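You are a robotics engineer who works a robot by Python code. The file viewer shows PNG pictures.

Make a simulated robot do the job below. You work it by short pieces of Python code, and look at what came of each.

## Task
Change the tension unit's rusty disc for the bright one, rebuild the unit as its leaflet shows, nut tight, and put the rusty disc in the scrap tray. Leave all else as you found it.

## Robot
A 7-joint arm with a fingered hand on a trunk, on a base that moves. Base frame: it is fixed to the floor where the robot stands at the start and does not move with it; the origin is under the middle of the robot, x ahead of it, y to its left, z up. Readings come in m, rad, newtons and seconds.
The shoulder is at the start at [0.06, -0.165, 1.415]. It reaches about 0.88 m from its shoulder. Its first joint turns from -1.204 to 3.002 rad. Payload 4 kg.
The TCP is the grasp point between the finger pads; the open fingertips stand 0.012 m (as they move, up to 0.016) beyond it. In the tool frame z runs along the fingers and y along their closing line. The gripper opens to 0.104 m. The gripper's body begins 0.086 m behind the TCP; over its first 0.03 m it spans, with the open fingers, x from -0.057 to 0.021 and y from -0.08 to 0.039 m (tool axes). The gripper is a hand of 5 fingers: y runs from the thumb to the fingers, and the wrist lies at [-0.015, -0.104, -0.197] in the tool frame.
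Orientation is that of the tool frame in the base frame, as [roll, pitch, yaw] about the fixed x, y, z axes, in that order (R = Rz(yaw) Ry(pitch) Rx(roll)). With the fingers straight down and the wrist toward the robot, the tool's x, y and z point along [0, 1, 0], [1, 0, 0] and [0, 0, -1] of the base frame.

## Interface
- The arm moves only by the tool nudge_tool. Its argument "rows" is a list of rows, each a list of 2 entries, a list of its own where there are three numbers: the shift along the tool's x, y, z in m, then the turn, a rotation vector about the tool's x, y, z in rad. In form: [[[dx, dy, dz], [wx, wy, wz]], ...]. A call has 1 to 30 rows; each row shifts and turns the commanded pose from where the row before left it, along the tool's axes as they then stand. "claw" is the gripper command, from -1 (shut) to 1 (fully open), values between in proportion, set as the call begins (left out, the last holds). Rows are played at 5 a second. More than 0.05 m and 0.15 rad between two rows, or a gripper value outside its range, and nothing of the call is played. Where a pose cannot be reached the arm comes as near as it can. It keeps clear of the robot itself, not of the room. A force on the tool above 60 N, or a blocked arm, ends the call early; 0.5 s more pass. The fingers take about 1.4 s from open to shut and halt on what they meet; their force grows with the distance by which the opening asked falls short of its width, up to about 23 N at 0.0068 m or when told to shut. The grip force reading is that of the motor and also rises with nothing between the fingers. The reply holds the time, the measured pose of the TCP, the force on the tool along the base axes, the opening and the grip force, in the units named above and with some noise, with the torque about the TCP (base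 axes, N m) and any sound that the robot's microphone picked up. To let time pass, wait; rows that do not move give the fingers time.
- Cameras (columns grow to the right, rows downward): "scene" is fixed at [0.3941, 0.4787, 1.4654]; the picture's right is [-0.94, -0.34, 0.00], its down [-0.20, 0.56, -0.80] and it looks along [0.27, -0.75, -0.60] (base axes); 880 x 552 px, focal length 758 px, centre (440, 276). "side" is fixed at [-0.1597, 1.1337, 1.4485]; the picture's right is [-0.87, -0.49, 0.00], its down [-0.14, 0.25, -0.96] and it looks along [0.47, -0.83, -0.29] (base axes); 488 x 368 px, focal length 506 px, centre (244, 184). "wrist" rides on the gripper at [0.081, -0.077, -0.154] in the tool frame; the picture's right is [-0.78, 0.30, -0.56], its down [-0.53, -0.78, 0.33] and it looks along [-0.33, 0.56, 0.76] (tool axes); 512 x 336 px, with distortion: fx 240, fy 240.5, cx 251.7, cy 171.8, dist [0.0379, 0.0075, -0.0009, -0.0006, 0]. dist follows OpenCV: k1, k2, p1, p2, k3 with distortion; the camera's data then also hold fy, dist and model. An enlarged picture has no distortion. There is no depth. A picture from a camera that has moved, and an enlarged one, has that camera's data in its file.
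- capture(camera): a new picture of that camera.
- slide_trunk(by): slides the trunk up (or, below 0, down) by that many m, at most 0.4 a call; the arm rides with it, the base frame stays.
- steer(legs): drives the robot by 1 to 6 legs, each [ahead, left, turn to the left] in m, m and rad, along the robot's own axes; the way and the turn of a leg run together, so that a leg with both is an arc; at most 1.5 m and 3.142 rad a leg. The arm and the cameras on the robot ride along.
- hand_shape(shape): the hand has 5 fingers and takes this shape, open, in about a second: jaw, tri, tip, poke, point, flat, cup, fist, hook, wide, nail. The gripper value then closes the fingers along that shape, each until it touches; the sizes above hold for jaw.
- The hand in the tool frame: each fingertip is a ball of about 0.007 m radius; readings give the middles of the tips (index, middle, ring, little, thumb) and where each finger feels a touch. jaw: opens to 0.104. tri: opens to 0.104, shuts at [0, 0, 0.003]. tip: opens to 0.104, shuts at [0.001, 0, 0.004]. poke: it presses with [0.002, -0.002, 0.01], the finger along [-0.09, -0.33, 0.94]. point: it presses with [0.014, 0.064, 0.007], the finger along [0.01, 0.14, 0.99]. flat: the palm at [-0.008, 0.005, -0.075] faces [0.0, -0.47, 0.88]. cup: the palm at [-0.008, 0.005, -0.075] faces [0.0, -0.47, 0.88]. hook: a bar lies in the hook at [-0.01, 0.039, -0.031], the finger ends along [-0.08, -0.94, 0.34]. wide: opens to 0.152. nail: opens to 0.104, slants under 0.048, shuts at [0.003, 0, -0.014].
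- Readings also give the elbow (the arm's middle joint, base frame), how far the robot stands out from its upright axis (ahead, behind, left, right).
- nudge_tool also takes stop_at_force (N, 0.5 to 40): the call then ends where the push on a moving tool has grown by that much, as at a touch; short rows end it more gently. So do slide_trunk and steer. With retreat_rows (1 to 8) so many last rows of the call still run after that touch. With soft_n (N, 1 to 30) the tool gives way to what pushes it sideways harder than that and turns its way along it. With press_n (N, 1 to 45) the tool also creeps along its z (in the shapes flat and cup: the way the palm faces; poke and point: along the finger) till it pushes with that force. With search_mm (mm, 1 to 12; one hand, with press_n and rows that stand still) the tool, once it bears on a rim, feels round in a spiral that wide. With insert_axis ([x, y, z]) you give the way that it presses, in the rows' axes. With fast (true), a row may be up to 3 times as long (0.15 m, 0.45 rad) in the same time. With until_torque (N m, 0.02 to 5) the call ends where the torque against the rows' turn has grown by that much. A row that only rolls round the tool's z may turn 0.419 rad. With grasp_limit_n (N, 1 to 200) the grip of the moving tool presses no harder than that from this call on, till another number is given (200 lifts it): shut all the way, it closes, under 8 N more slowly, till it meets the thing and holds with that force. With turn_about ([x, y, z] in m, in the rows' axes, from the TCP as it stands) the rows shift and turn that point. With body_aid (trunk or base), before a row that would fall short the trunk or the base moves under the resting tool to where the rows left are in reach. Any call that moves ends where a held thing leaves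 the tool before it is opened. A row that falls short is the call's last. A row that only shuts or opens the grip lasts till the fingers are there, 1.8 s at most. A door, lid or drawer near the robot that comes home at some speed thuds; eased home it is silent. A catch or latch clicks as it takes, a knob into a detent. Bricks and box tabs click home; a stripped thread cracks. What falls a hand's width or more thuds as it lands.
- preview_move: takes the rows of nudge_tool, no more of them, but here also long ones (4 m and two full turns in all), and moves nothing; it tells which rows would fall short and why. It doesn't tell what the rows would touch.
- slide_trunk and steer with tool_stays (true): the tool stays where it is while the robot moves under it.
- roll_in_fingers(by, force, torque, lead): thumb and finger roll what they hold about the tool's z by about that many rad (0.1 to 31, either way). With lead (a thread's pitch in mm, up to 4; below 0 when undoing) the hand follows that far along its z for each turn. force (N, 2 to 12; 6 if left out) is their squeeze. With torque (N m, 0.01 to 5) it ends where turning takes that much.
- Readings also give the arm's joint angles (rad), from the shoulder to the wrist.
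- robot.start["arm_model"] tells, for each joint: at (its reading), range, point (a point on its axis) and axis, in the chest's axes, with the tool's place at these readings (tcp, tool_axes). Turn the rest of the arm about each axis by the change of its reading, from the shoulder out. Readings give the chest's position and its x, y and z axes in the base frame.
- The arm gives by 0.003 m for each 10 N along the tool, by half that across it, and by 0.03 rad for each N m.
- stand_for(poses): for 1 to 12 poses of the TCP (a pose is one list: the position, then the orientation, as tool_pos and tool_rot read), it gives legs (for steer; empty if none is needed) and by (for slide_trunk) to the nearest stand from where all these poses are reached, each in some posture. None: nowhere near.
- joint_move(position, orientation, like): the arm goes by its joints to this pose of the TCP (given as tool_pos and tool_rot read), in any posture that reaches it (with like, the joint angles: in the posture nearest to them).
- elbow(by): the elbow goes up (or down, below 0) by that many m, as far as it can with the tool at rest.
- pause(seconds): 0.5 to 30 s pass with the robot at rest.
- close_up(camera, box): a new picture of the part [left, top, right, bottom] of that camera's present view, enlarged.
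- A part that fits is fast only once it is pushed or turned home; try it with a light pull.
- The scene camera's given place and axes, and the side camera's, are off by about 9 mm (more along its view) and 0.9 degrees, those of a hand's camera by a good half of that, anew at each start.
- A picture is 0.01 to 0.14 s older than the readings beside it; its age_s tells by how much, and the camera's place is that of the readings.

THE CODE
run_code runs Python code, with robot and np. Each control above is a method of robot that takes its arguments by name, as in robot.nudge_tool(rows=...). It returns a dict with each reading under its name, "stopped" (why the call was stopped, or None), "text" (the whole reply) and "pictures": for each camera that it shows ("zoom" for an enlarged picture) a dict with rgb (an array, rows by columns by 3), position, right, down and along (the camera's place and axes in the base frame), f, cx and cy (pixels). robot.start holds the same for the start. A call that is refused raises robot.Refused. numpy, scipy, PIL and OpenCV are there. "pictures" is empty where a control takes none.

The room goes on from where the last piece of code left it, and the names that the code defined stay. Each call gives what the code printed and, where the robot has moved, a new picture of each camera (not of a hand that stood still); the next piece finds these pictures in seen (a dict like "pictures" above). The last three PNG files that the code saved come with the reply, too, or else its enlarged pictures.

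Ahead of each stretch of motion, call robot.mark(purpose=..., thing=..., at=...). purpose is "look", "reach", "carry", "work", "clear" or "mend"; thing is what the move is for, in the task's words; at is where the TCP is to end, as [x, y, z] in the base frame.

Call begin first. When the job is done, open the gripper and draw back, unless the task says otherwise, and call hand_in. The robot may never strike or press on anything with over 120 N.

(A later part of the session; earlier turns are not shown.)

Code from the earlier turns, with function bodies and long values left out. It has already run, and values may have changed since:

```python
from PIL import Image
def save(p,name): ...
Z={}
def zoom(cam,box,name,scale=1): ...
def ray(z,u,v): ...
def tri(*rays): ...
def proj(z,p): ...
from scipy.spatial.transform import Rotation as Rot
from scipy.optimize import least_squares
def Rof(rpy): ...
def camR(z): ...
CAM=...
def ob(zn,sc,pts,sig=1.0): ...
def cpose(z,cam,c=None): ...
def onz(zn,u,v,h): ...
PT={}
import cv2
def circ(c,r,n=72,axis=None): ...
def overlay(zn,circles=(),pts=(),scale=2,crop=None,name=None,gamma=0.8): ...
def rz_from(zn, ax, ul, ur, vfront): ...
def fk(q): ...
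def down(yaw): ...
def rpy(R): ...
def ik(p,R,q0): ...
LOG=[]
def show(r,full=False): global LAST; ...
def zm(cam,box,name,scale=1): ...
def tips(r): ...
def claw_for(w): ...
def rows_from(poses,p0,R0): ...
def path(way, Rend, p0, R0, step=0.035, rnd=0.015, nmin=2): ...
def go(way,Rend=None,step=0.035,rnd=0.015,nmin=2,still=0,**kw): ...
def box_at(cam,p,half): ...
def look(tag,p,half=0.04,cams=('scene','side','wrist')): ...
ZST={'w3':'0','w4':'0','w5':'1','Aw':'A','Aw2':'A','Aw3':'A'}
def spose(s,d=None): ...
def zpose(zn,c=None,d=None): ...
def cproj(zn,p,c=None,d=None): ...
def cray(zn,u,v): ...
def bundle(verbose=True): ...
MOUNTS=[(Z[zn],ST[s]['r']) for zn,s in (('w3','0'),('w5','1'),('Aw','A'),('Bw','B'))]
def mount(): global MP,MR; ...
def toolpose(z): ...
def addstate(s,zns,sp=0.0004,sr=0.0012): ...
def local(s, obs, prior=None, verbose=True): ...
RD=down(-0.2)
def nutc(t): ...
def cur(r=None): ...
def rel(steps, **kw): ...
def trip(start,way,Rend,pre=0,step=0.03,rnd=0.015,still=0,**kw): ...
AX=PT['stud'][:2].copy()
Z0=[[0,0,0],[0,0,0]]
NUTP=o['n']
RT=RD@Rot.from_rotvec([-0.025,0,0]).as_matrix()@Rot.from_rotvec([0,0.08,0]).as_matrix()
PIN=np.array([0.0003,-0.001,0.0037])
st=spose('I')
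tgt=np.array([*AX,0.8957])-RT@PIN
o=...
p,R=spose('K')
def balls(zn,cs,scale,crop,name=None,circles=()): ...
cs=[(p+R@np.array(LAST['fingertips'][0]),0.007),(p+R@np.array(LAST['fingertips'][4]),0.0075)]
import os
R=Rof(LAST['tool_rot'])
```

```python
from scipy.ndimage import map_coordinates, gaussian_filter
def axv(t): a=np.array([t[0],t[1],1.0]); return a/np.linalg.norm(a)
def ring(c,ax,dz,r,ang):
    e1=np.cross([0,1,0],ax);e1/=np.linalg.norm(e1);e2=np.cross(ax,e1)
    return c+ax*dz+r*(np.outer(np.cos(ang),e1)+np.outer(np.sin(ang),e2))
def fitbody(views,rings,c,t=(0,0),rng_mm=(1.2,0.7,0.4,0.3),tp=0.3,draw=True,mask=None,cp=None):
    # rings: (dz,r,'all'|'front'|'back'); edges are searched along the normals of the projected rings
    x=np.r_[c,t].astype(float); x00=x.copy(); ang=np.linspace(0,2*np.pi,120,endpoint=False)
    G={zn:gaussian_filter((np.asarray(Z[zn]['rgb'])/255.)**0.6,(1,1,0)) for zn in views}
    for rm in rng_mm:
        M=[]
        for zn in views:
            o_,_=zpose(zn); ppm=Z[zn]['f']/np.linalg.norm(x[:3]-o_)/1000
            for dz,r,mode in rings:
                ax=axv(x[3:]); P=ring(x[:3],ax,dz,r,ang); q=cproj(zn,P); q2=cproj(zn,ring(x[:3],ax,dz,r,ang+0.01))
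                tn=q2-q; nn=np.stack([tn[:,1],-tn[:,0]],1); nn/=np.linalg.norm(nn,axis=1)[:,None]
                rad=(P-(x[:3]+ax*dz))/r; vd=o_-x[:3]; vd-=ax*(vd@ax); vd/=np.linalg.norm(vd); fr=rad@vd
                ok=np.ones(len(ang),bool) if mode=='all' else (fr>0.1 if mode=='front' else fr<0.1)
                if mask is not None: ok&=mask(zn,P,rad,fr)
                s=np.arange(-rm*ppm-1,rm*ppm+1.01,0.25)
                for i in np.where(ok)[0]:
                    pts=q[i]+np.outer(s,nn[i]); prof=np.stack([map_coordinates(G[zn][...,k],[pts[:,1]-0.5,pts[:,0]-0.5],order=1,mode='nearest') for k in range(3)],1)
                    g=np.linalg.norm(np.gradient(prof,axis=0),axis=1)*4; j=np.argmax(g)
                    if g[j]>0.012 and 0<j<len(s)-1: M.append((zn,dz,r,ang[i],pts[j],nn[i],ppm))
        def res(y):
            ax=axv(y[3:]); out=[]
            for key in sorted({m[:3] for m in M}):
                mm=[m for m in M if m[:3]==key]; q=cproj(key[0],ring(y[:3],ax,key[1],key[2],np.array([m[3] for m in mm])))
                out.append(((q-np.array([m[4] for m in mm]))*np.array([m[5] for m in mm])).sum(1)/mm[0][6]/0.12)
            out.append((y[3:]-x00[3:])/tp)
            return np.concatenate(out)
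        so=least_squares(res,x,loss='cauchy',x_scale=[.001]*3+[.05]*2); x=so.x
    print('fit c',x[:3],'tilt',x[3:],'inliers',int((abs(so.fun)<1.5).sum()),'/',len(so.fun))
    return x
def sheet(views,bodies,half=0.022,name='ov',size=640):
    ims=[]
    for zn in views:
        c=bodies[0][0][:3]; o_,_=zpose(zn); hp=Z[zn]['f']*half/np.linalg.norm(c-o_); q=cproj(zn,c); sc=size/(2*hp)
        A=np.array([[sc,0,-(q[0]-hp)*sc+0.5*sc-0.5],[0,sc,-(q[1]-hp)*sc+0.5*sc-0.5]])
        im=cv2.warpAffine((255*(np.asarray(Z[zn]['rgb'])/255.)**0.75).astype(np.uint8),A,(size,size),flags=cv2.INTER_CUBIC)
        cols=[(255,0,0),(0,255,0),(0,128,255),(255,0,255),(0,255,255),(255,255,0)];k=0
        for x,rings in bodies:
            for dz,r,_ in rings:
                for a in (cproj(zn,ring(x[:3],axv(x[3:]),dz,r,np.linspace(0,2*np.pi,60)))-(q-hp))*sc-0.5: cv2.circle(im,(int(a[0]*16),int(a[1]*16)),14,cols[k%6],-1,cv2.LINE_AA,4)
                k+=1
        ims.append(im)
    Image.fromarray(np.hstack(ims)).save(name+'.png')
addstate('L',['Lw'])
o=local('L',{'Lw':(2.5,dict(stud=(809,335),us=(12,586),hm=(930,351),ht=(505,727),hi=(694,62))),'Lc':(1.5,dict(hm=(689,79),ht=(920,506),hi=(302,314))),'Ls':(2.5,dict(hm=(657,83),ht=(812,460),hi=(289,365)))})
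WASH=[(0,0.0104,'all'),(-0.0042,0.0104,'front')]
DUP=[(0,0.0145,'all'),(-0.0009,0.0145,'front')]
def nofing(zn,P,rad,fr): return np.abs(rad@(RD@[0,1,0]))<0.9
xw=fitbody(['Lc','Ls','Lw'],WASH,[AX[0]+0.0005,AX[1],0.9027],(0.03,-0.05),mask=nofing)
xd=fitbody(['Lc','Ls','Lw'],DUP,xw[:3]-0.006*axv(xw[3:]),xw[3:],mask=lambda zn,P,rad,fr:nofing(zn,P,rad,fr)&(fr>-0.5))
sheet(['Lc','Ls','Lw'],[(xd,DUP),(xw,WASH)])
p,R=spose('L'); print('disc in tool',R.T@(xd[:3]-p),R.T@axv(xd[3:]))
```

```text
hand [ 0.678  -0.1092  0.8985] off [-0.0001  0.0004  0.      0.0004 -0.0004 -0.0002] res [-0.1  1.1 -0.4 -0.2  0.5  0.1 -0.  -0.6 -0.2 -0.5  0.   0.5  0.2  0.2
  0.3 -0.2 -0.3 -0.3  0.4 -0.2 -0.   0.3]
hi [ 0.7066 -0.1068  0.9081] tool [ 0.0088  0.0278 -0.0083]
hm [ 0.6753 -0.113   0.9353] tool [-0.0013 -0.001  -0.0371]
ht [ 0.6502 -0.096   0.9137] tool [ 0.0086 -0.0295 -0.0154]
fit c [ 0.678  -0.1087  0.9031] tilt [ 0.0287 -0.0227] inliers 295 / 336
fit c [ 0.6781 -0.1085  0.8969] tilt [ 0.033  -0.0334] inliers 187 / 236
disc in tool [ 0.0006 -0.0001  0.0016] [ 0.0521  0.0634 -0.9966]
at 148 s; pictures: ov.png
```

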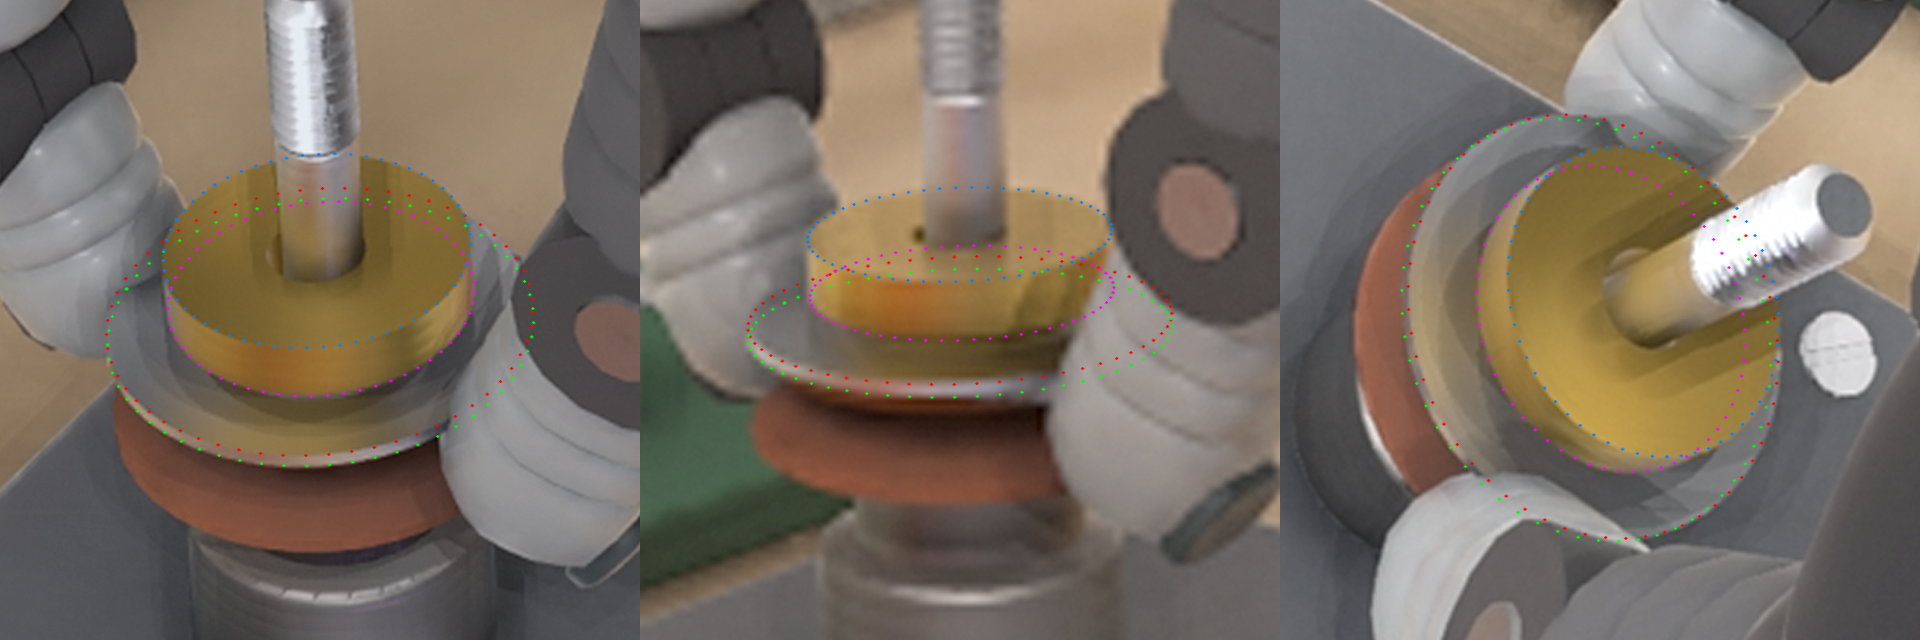

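```python
robot.mark(purpose='carry',thing="tension unit's upper disc with the washer",at=[0.6766,-0.109,0.9085])
r=rel([[-0.0009,0.0002,0.001],[-0.0005,0.0001,0.003],[0,0,0.004],[0,0,0.002],[0,0,0],[0,0,0],[0,0,0]])
def qlook(tag,p,half=0.032):
    import io,contextlib
    with contextlib.redirect_stdout(io.StringIO()): look(tag,p,half)
    for c in 'csw': os.remove(tag+c+'.png')
    addstate(tag,[tag+'w'])
def pair(tag,c,t):
    V=[tag+k for k in 'csw']
    xw=fitbody(V[:2],WASH,c,t,rng_mm=(2,1.2,0.7),mask=nofing)
    xw=fitbody(V[:2],WASH,xw[:3],xw[3:],mask=nofing)
    xd=fitbody(V[:2],DUP,xw[:3]-0.006*axv(xw[3:]),xw[3:],mask=lambda zn,P,rad,fr:nofing(zn,P,rad,fr)&(fr>-0.5))
    sheet(V,[(xd,DUP),(xw,WASH)],name='ov'+tag); return xd,xw
qlook('M',[*AX,0.912])
r=show(robot.pause(seconds=2))
qlook('N',[*AX,0.912])
xd,xw=pair('M',xw[:3]+[-0.0007,0,0.01],xw[3:])
xd2,xw2=pair('N',xw[:3],xw[3:])
```

```text
time_s: 149.6
tool_pos: [0.6748, -0.1097, 0.9081]
tool_rot: [3.115, -0.078, 1.373]
force: [-0.8, 0.5, -0.2]
mean force: [-0.16, 0.11, -0.2]
torque: [0.03, 0.0, -0.01]
opening: 0.0174
grasp_force: 3.8
shape: tip
fingertips: [[0.0011, 0.0128, 0.0029], [-0.0081, -0.0043, -0.0559], [-0.0246, -0.0059, -0.0616], [-0.0371, -0.0055, -0.0688], [0.0006, -0.0139, 0.002]]
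touch: [[0.0015, 0.0139, -0.0094], -, -, -, [-0.0012, -0.0113, -0.01]]
joint angles: [0.159, 0.749, -0.696, 1.801, 0.124, -0.984, 1.091]
elbow: [0.3052, -0.2994, 1.1628]
joints allow a turn about the tool's z of: [3.491, -0.873]
trunk travel left (down, up): [-0.909, 0.001]
robot x, y, heading: [0.1906, 0.0865, -0.006]
stands out: [0.528, 0.24, 0.24, 0.472]
chest position: [0.1936, 0.0862, 1.4139]
chest axes: [[1.0, -0.0041, -0.0014], [0.0041, 1.0, 0.0028], [0.0014, -0.0028, 1.0]]
stopped: None
time_s: 151.6
tool_pos: [0.6751, -0.1097, 0.9082]
tool_rot: [3.115, -0.078, 1.373]
force: [-0.9, 0.1, -1.2]
mean force: [-1.26, 0.05, -0.42]
torque: [0.02, 0.01, 0.0]
opening: 0.0169
grasp_force: 4.4
shape: tip
fingertips: [[0.0012, 0.0121, 0.0028], [-0.0081, -0.0043, -0.0559], [-0.0246, -0.0059, -0.0616], [-0.0371, -0.0055, -0.0688], [-0.0008, -0.0128, 0.0018]]
touch: [[0.0015, 0.0143, -0.0095], -, -, -, [0.001, -0.0134, -0.0112]]
joint angles: [0.161, 0.749, -0.696, 1.801, 0.124, -0.984, 1.091]
elbow: [0.3064, -0.2986, 1.1639]
trunk travel left (down, up): [-0.909, 0.001]
robot x, y, heading: [0.1906, 0.0865, -0.006]
stands out: [0.528, 0.24, 0.24, 0.472]
chest position: [0.1935, 0.0861, 1.4139]
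chest axes: [[1.0, -0.0041, -0.0013], [0.0041, 1.0, 0.0028], [0.0013, -0.0028, 1.0]]
fit c [ 0.6763 -0.1082  0.9151] tilt [ 0.0424 -0.0506] inliers 68 / 184
fit c [ 0.6764 -0.1083  0.915 ] tilt [ 0.0511 -0.0525] inliers 81 / 146
fit c [ 0.6786 -0.1103  0.9083] tilt [0.0859 0.1177] inliers 29 / 47
fit c [ 0.6762 -0.1075  0.9154] tilt [ 0.0615 -0.0745] inliers 67 / 171
fit c [ 0.6761 -0.1071  0.9156] tilt [ 0.0673 -0.076 ] inliers 84 / 132
fit c [ 0.6758 -0.1038  0.911 ] tilt [ 0.0699 -0.0348] inliers 21 / 40
at 152 s; pictures: scene, wrist, side, ovM.png, ovN.png
```

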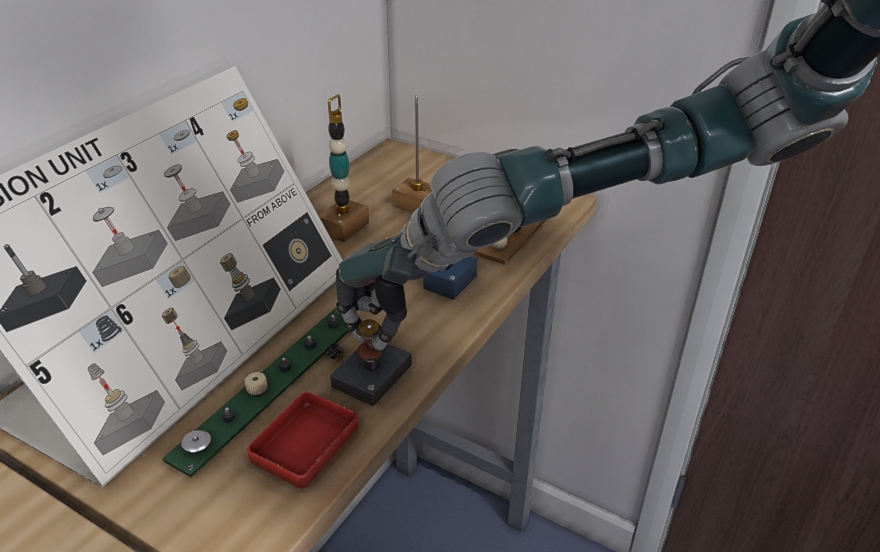

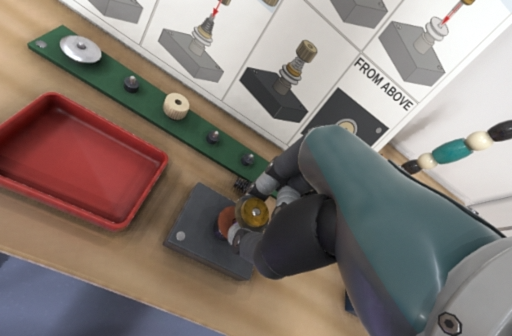

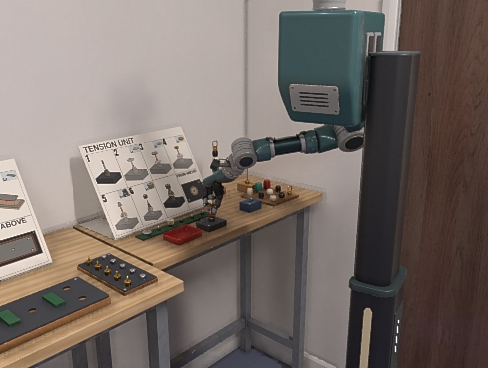

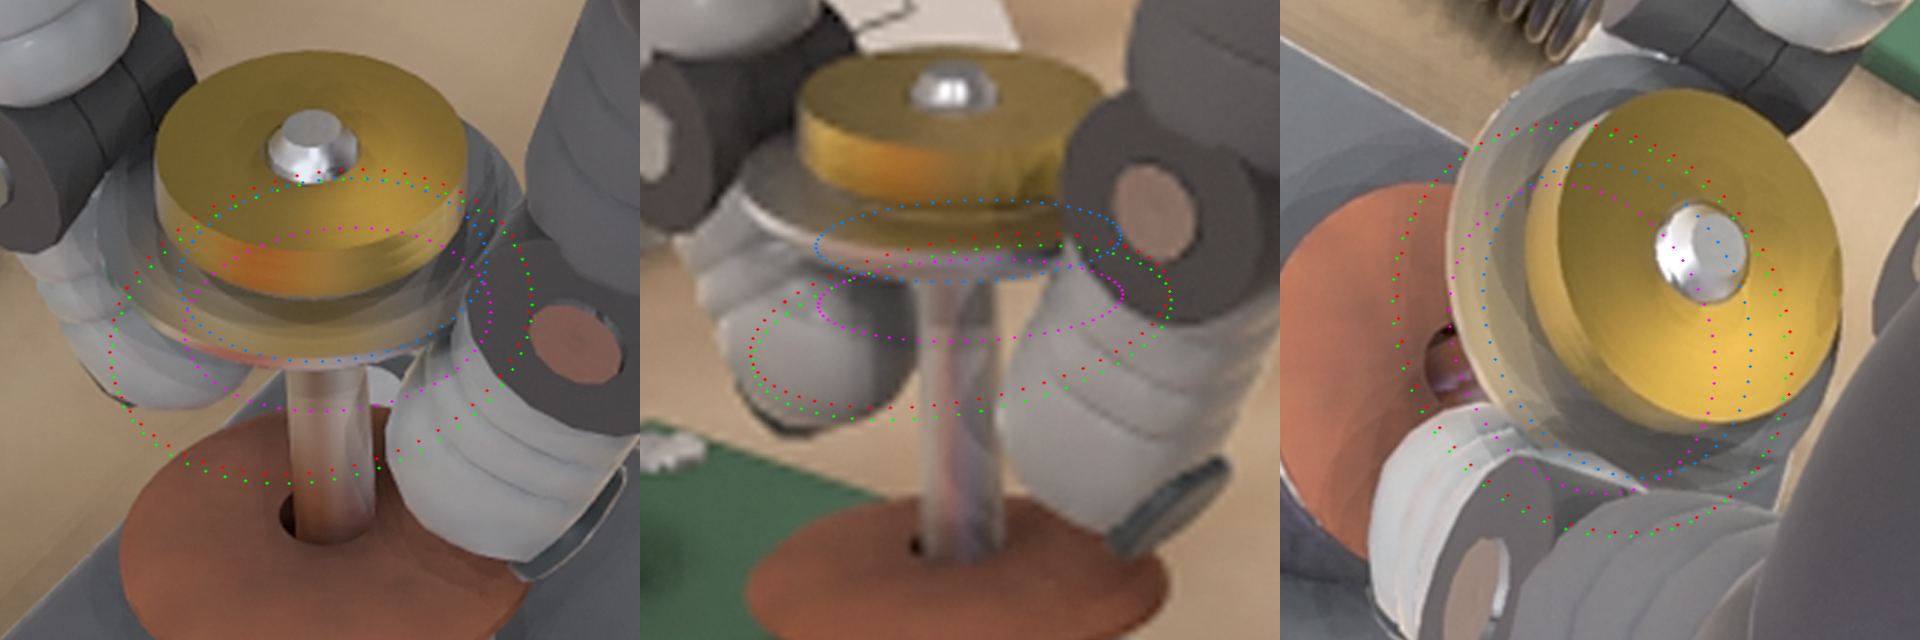

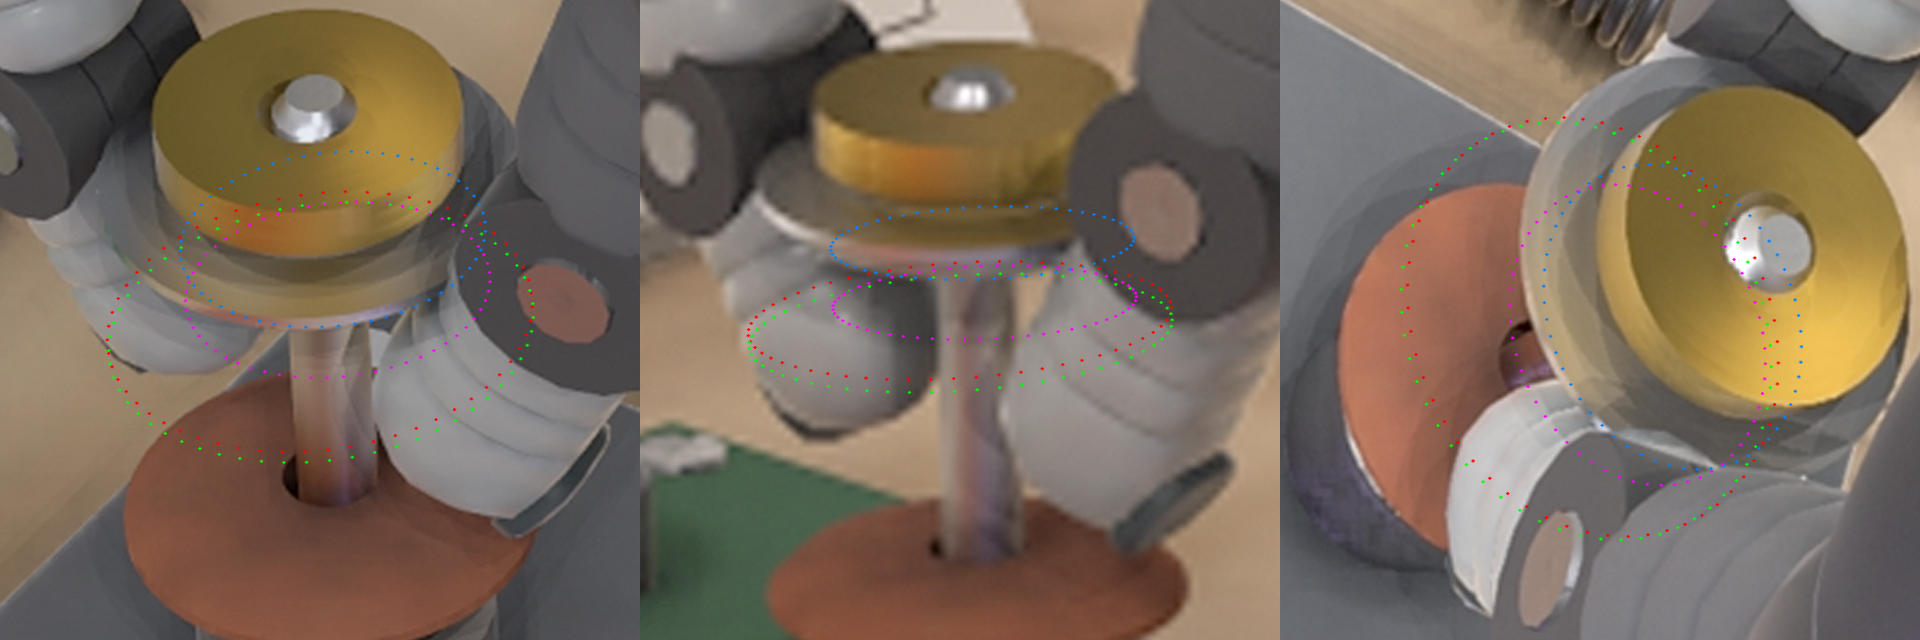

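```python
robot.mark(purpose='mend',thing="tension unit's upper disc with the washer",at=[0.6766,-0.109,0.902])
r=rel([[0.0003,0,-0.003],[0.0003,0,-0.003],[0,0,0]],claw=claw_for(0.031))
r=show(robot.hand_shape(shape='nail'))
r=show(robot.nudge_tool(rows=[Z0],claw=claw_for(0.042)))
look('O',[*AX,0.91],0.042)
```

```text
time_s: 152.7
tool_pos: [0.6783, -0.1095, 0.9015]
tool_rot: [3.115, -0.079, 1.373]
force: [1.1, 0.1, 0.8]
torque: [-0.02, -0.03, -0.03]
opening: 0.029
grasp_force: 0.1
shape: tip
fingertips: [[-0.0002, 0.0214, 0.0033], [-0.0075, -0.0042, -0.0512], [-0.0248, -0.006, -0.0588], [-0.0364, -0.0064, -0.0663], [-0.0004, -0.0226, 0.0034]]
joint angles: [0.159, 0.738, -0.698, 1.777, 0.117, -0.967, 1.089]
elbow: [0.3048, -0.2953, 1.1625]
joints allow a turn about the tool's z of: [3.316, -0.873]
trunk travel left (down, up): [-0.909, 0.001]
robot x, y, heading: [0.1907, 0.0865, -0.006]
stands out: [0.535, 0.24, 0.24, 0.469]
chest position: [0.1938, 0.0861, 1.4139]
chest axes: [[1.0, -0.0041, -0.0015], [0.0041, 1.0, 0.0028], [0.0015, -0.0028, 1.0]]
stopped: None
time_s: 153.6
tool_pos: [0.6783, -0.1097, 0.9015]
tool_rot: [3.115, -0.078, 1.373]
force: [-0.2, 0.2, -0.2]
torque: [-0.03, 0.02, 0.01]
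opening: 0.0927
grasp_force: 0.2
shape: nail
fingertips: [[0.0004, 0.0565, 0.0015], [-0.0097, -0.0037, -0.0474], [-0.0248, -0.0069, -0.0561], [-0.0363, -0.008, -0.0618], [-0.0008, -0.0575, 0.0025]]
joint angles: [0.159, 0.738, -0.698, 1.777, 0.117, -0.969, 1.089]
elbow: [0.3048, -0.2953, 1.1625]
trunk travel left (down, up): [-0.909, 0.001]
robot x, y, heading: [0.1906, 0.0865, -0.006]
stands out: [0.553, 0.24, 0.24, 0.469]
chest position: [0.1938, 0.0861, 1.4139]
chest axes: [[1.0, -0.0041, -0.0015], [0.0041, 1.0, 0.0028], [0.0015, -0.0028, 1.0]]
time_s: 155.4
tool_pos: [0.6783, -0.1096, 0.9015]
tool_rot: [3.115, -0.078, 1.373]
force: [-0.5, -0.4, -0.4]
mean force: [0.09, -0.12, -0.15]
torque: [0.03, 0.02, 0.01]
opening: 0.0422
grasp_force: 0.1
shape: nail
fingertips: [[0.0006, 0.028, -0.0138], [-0.0097, -0.0037, -0.0474], [-0.0253, -0.0066, -0.055], [-0.0361, -0.0077, -0.0615], [0.0017, -0.0284, -0.0152]]
joint angles: [0.159, 0.738, -0.698, 1.777, 0.117, -0.969, 1.089]
elbow: [0.3048, -0.2953, 1.1625]
joints allow a turn about the tool's z of: [3.316, -0.873]
trunk travel left (down, up): [-0.909, 0.001]
robot x, y, heading: [0.1906, 0.0865, -0.006]
stands out: [0.554, 0.24, 0.24, 0.469]
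chest position: [0.1938, 0.0861, 1.4139]
chest axes: [[1.0, -0.0041, -0.0015], [0.0041, 1.0, 0.0028], [0.0015, -0.0028, 1.0]]
Oc {'f': 5544.2, 'cx': 953.3, 'cy': -164.5} (552, 880, 3)
Os {'f': 6941.7, 'cx': 693.7, 'cy': -155.2} (368, 488, 3)
Ow {'f': 709.7, 'cx': 262.4, 'cy': 36.8} (333, 512, 3)
at 155 s; pictures: scene, wrist, side, Oc.png, Os.png, Ow.png
```

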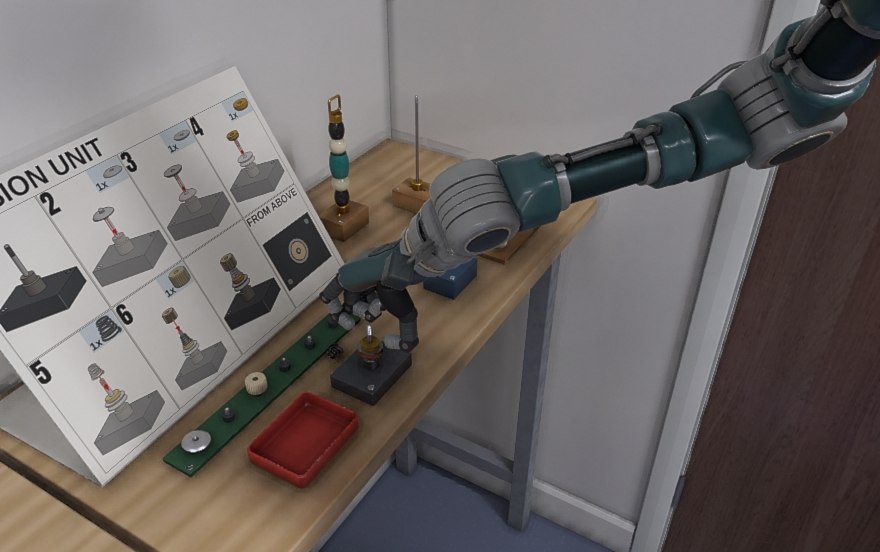

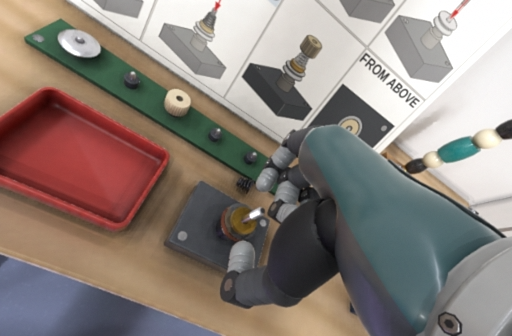

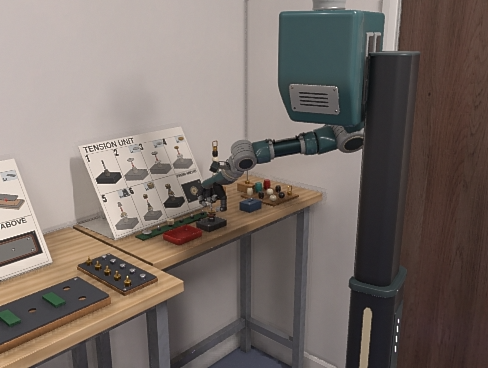

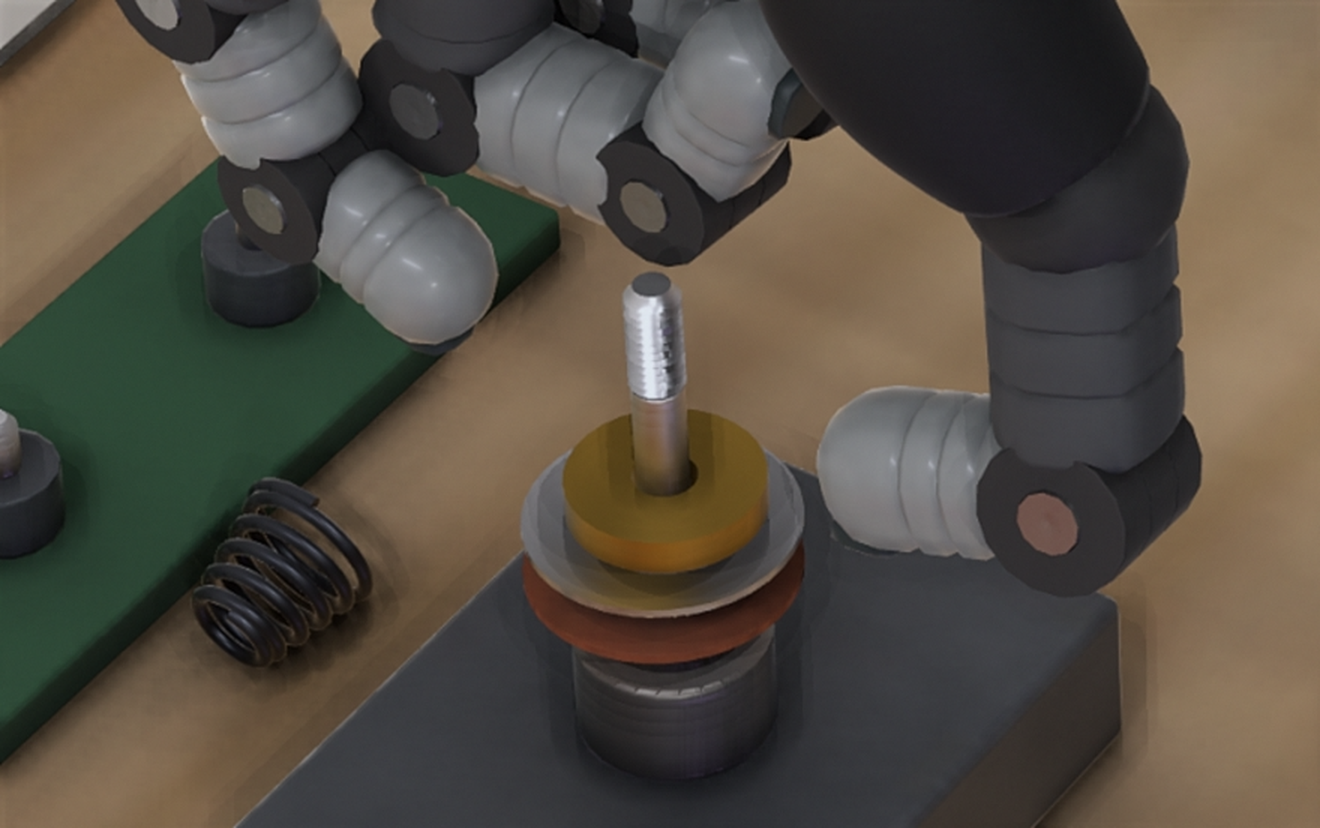

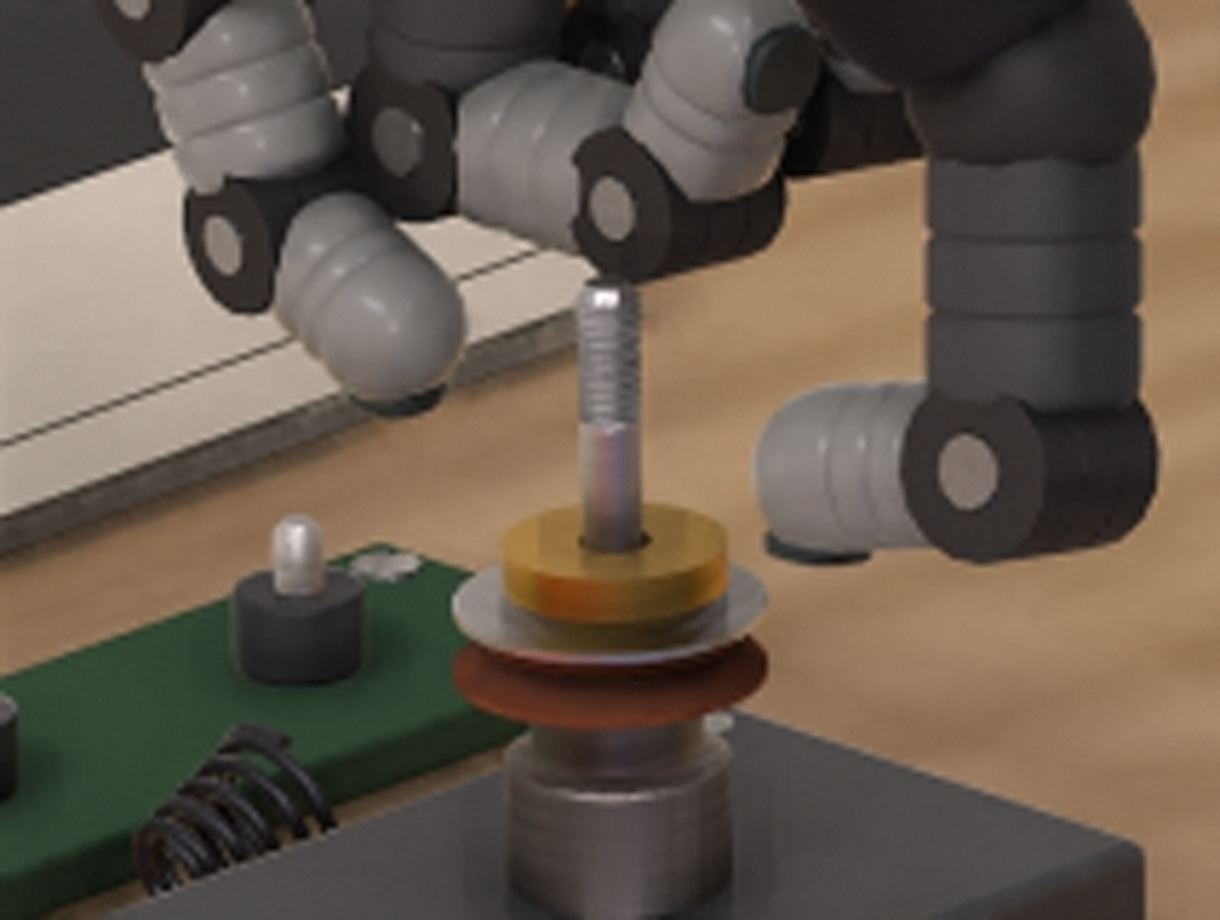

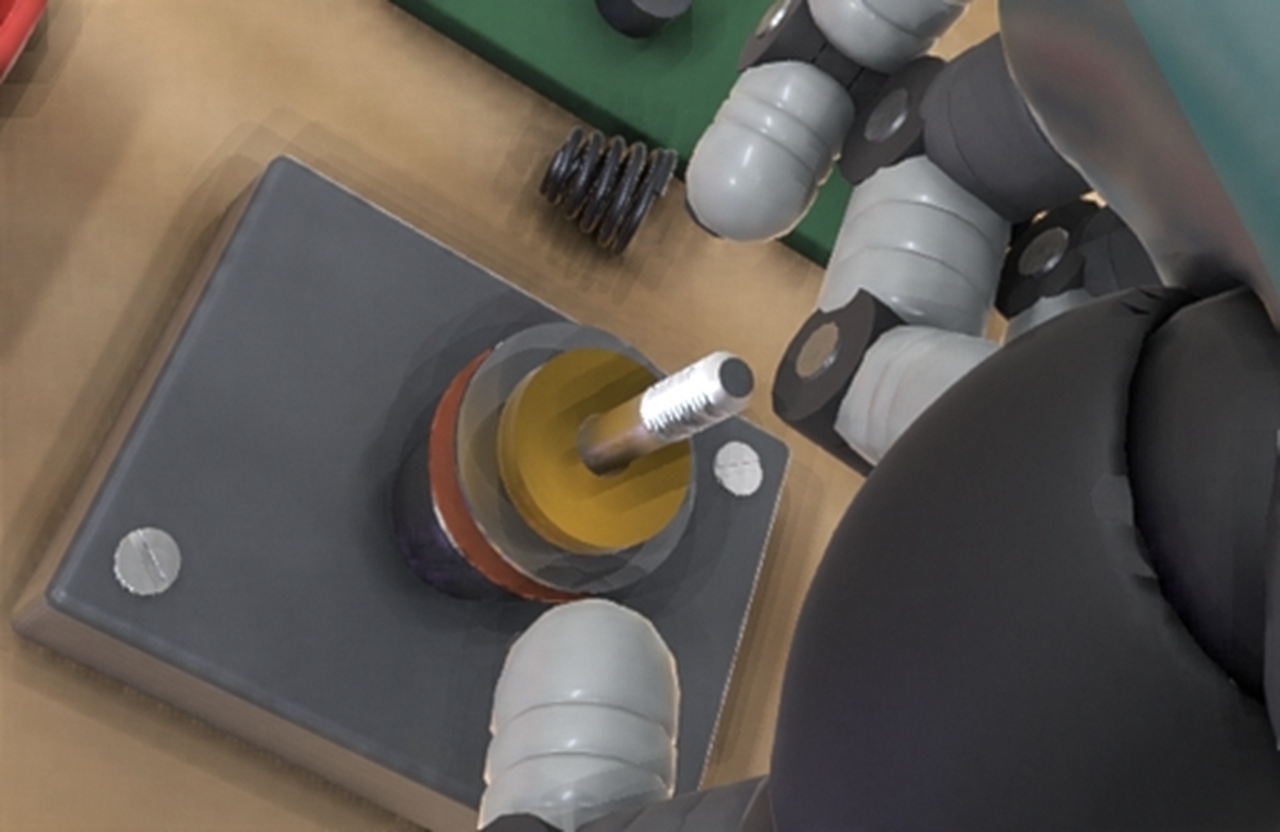

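```python
addstate('O',['Ow']); MOUNTS.append((Z['Ow'],LOG[-1]))
o=local('O',{'Ow':(2.5,dict(stud=(736,376),us=(147,561),hm=(817,351),hi=(775,17))),'Oc':(1.5,dict(hm=(643,207),ht=(1047,524),hi=(263,209))),'Os':(2.5,dict(hm=(613,207),ht=(968,471),hi=(223,245)))})
p,R=spose('O'); ti=p+R@np.array([0.0006,0.028,-0.0138]); tt=p+R@np.array([0.0017,-0.0284,-0.0152])
ims=[]
for nm,t_ in (('i',ti),('t',tt)):
    row=[]
    for c in ('scene','side','wrist'):
        zn='O'+nm+c[:2]; CAM[zn]=c; z=robot.close_up(camera=c,box=[float(b) for b in box_at(c,t_-[0,0,0.003],0.016)])['pictures']['zoom']; Z[zn]=z
        if c=='wrist': ZST[zn]='O'
        o_,_=zpose(zn); hp=z['f']*0.015/np.linalg.norm(t_-o_); q=cproj(zn,t_-[0,0,0.003]); sc=600/(2*hp)
        A=np.array([[sc,0,-(q[0]-hp)*sc],[0,sc,-(q[1]-hp)*sc]]); z['A']=A
        row.append(cv2.warpAffine((255*(np.asarray(z['rgb'])/255.)**0.6).astype(np.uint8),A,(600,600),flags=cv2.INTER_CUBIC))
    ims.append(np.hstack(row))
Image.fromarray(np.vstack(ims)).save('a.png')
```

```text
hand [ 0.6779 -0.1088  0.9023] off [-0.0004  0.0006 -0.0005 -0.     -0.0002  0.0001] res [ 0.1  1.2  0.  -0.4 -0.2 -0.3 -0.4 -0.4  0.7 -0.4  0.6 -0.3  0.2 -0.4
 -0.8  0.5 -1.   0.4  0.1  0.4]
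hi [ 0.7223 -0.1119  0.9219] tool [ 0.0072  0.0446 -0.0181]
hm [ 0.6802 -0.1137  0.9322] tool [-0.002   0.0039 -0.0301]
ht [ 0.6288 -0.0929  0.9223] tool [ 0.0075 -0.0508 -0.0208]
at 155 s; pictures: a.png
```

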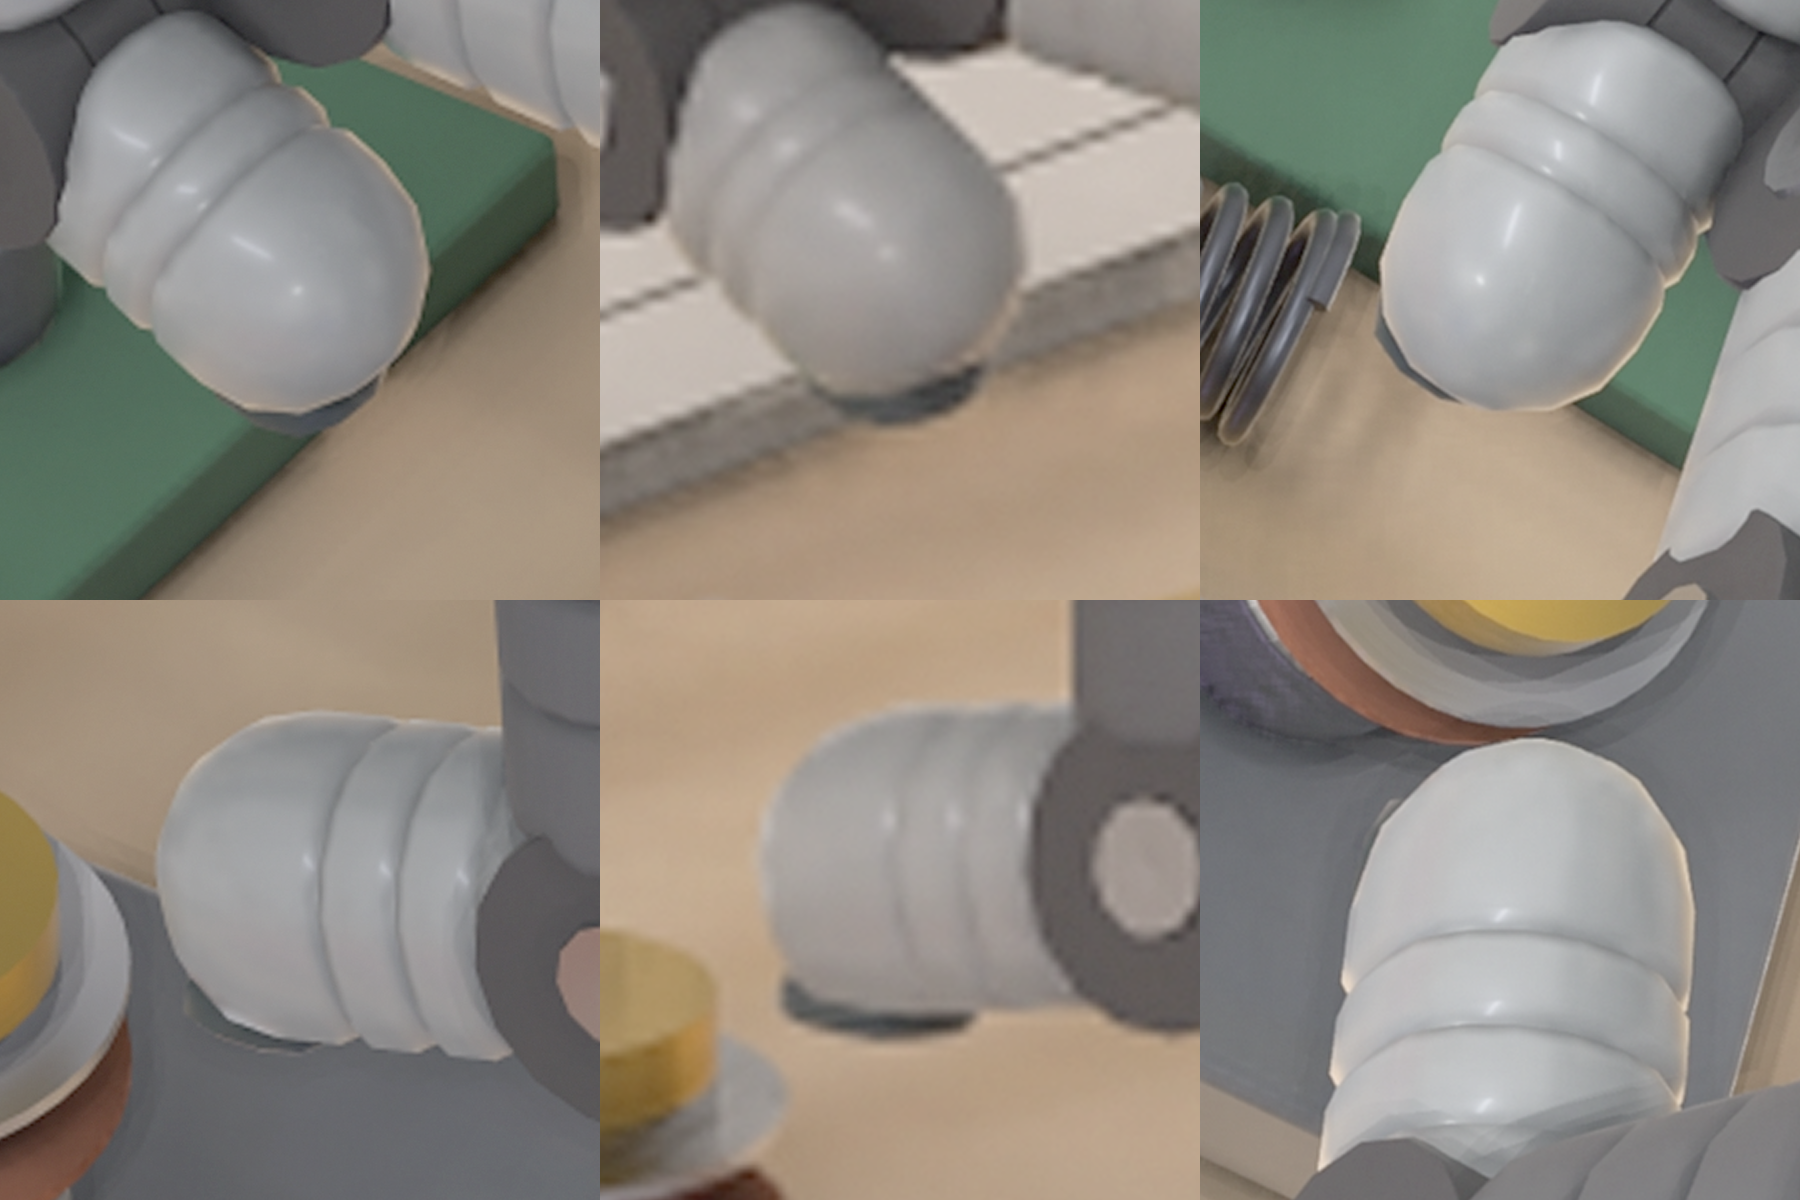

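```python
def unA(zn,pts,off):
    A=Z[zn]['A']; return (np.array(pts,float)-off-A[:,2])/A[0,0]+0.5
def fitcirc(obs,c0,n_t,r0,p,R,ball=False):
    def res(x):
        out=[]
        for zn,pts in obs:
            c=p+R@x[:3]; o_,_=zpose(zn)
            q=cproj(zn,circ(c,x[3],400,axis=(c-o_)/np.linalg.norm(c-o_) if ball else R@n_t)); ppm=Z[zn]['f']/np.linalg.norm(c-o_)/1000
            out+= [np.min(np.linalg.norm(q-a,axis=1))/ppm for a in pts]
        return np.r_[out,(x[3]-r0)*300]
    s=least_squares(res,np.r_[c0,r0],x_scale=0.001,diff_step=None); return s.x,np.round(s.fun,2)
p,R=spose('O'); a=np.radians(14)
print('index nail',fitcirc([('Oisc',unA('Oisc',[(237,412),(270,428),(305,433),(360,415),(383,380)],(0,0))),('Oisi',unA('Oisi',[(807,390),(835,415),(880,426),(960,407),(982,378)],(600,0))),('Oiwr',unA('Oiwr',[(1377,332),(1392,358),(1445,398)],(1200,0)))],[0.0006,0.029,-0.006],np.array([0,np.sin(a),np.cos(a)]),0.0046,p,R))
print('thumb nail',fitcirc([('Otsc',unA('Otsc',[(185,1000),(200,1026),(235,1045),(270,1051),(320,1046)],(0,600))),('Otsi',unA('Otsi',[(782,1005),(800,1025),(880,1041),(940,1036),(972,1022)],(600,600)))],[0.0017,-0.029,-0.006],np.array([0,-np.sin(a),np.cos(a)]),0.0048,p,R))
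print('index ball',fitcirc([('Oisc',unA('Oisc',[(395,180),(428,265),(405,350),(300,412),(220,395)],(0,0))),('Oisi',unA('Oisi',[(1000,180),(1025,250),(1000,330),(900,392),(830,380)],(600,0))),('Oiwr',unA('Oiwr',[(1381,270),(1400,345),(1480,405),(1550,407),(1630,360)],(1200,0)))],[0.0006,0.028,-0.0138],None,0.007,p,R,True))
print('thumb ball',fitcirc([('Otsc',unA('Otsc',[(260,720),(190,770),(157,870),(185,975),(235,1022)],(0,600))),('Otsi',unA('Otsi',[(870,712),(795,762),(760,860),(785,960),(840,1000)],(600,600))),('Otwr',unA('Otwr',[(1385,830),(1450,765),(1545,738),(1640,780),(1690,880)],(1200,600)))],[0.0017,-0.0284,-0.0152],None,0.0078,p,R,True))
```

```text
index nail (array([-0.    ,  0.0295, -0.0065,  0.0053]), array([0.25, 0.01, 0.14, 0.14, 0.09, 0.13, 0.36, 0.28, 0.42, 0.21, 0.1 ,
       0.08, 0.21, 0.2 ]))
thumb nail (array([-0.0001, -0.0281, -0.0057,  0.0062]), array([0.08, 0.24, 0.07, 0.06, 0.08, 1.  , 0.28, 0.3 , 0.42, 0.02, 0.43]))
index ball (array([ 0.0011,  0.0282, -0.0132,  0.0069]), array([ 0.07,  0.06,  0.25,  0.27,  0.16,  0.15,  0.05,  0.12,  0.06,
        0.11,  0.15,  0.08,  0.11,  0.07,  0.17, -0.02]))
thumb ball (array([ 0.0007, -0.029 , -0.0138,  0.0081]), array([0.07, 0.03, 0.06, 0.35, 0.52, 0.06, 0.06, 0.14, 0.07, 0.39, 0.26,
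       0.28, 0.1 , 0.16, 0.08, 0.08]))
at 155 s; pictures: none, as the robot has not moved
```

```python
RN=RD@Rot.from_rotvec([0.01,0,0]).as_matrix()@Rot.from_rotvec([0,0.04,0]).as_matrix()
NP=np.array([0.001,0.0003,-0.0047])
st=spose('O')
tgt=np.array([*AX,0.8932])-RN@NP
robot.mark(purpose='reach',thing="tension unit's upper disc with the washer",at=tgt.tolist())
r=trip(st,[tgt],RN,step=0.006,claw=claw_for(0.036))
look('P',[*AX,0.903],0.032)
```

```text
time_s: 156.6
tool_pos: [0.6776, -0.1099, 0.8875]
tool_rot: [-3.135, -0.041, 1.369]
force: [0.7, -0.1, 0.6]
torque: [-0.02, 0.02, -0.04]
opening: 0.0369
grasp_force: 0.1
shape: nail
fingertips: [[0.0019, 0.0258, -0.014], [-0.0097, -0.0037, -0.0474], [-0.0253, -0.0066, -0.055], [-0.0358, -0.0073, -0.0618], [0.0024, -0.0258, -0.0144]]
joint angles: [0.182, 0.709, -0.719, 1.73, 0.117, -0.993, 1.063]
elbow: [0.3117, -0.2858, 1.1547]
joints allow a turn about the tool's z of: [3.142, -0.873]
trunk travel left (down, up): [-0.909, 0.001]
robot x, y, heading: [0.1906, 0.0865, -0.006]
stands out: [0.554, 0.24, 0.24, 0.461]
chest position: [0.1939, 0.0862, 1.4139]
chest axes: [[1.0, -0.0041, -0.0016], [0.0041, 1.0, 0.0027], [0.0016, -0.0027, 1.0]]
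aim [ 0.6768 -0.1092  0.8885] stopped None
Pc {'f': 7317.9, 'cx': 1114.6, 'cy': -351.3} (552, 880, 3)
Ps {'f': 8088.6, 'cx': 766.4, 'cy': -244.8} (368, 488, 3)
Pw {'f': 902.3, 'cx': 245.3, 'cy': 10.5} (333, 512, 3)
at 157 s; pictures: scene, wrist, side, Pc.png, Ps.png, Pw.png
```

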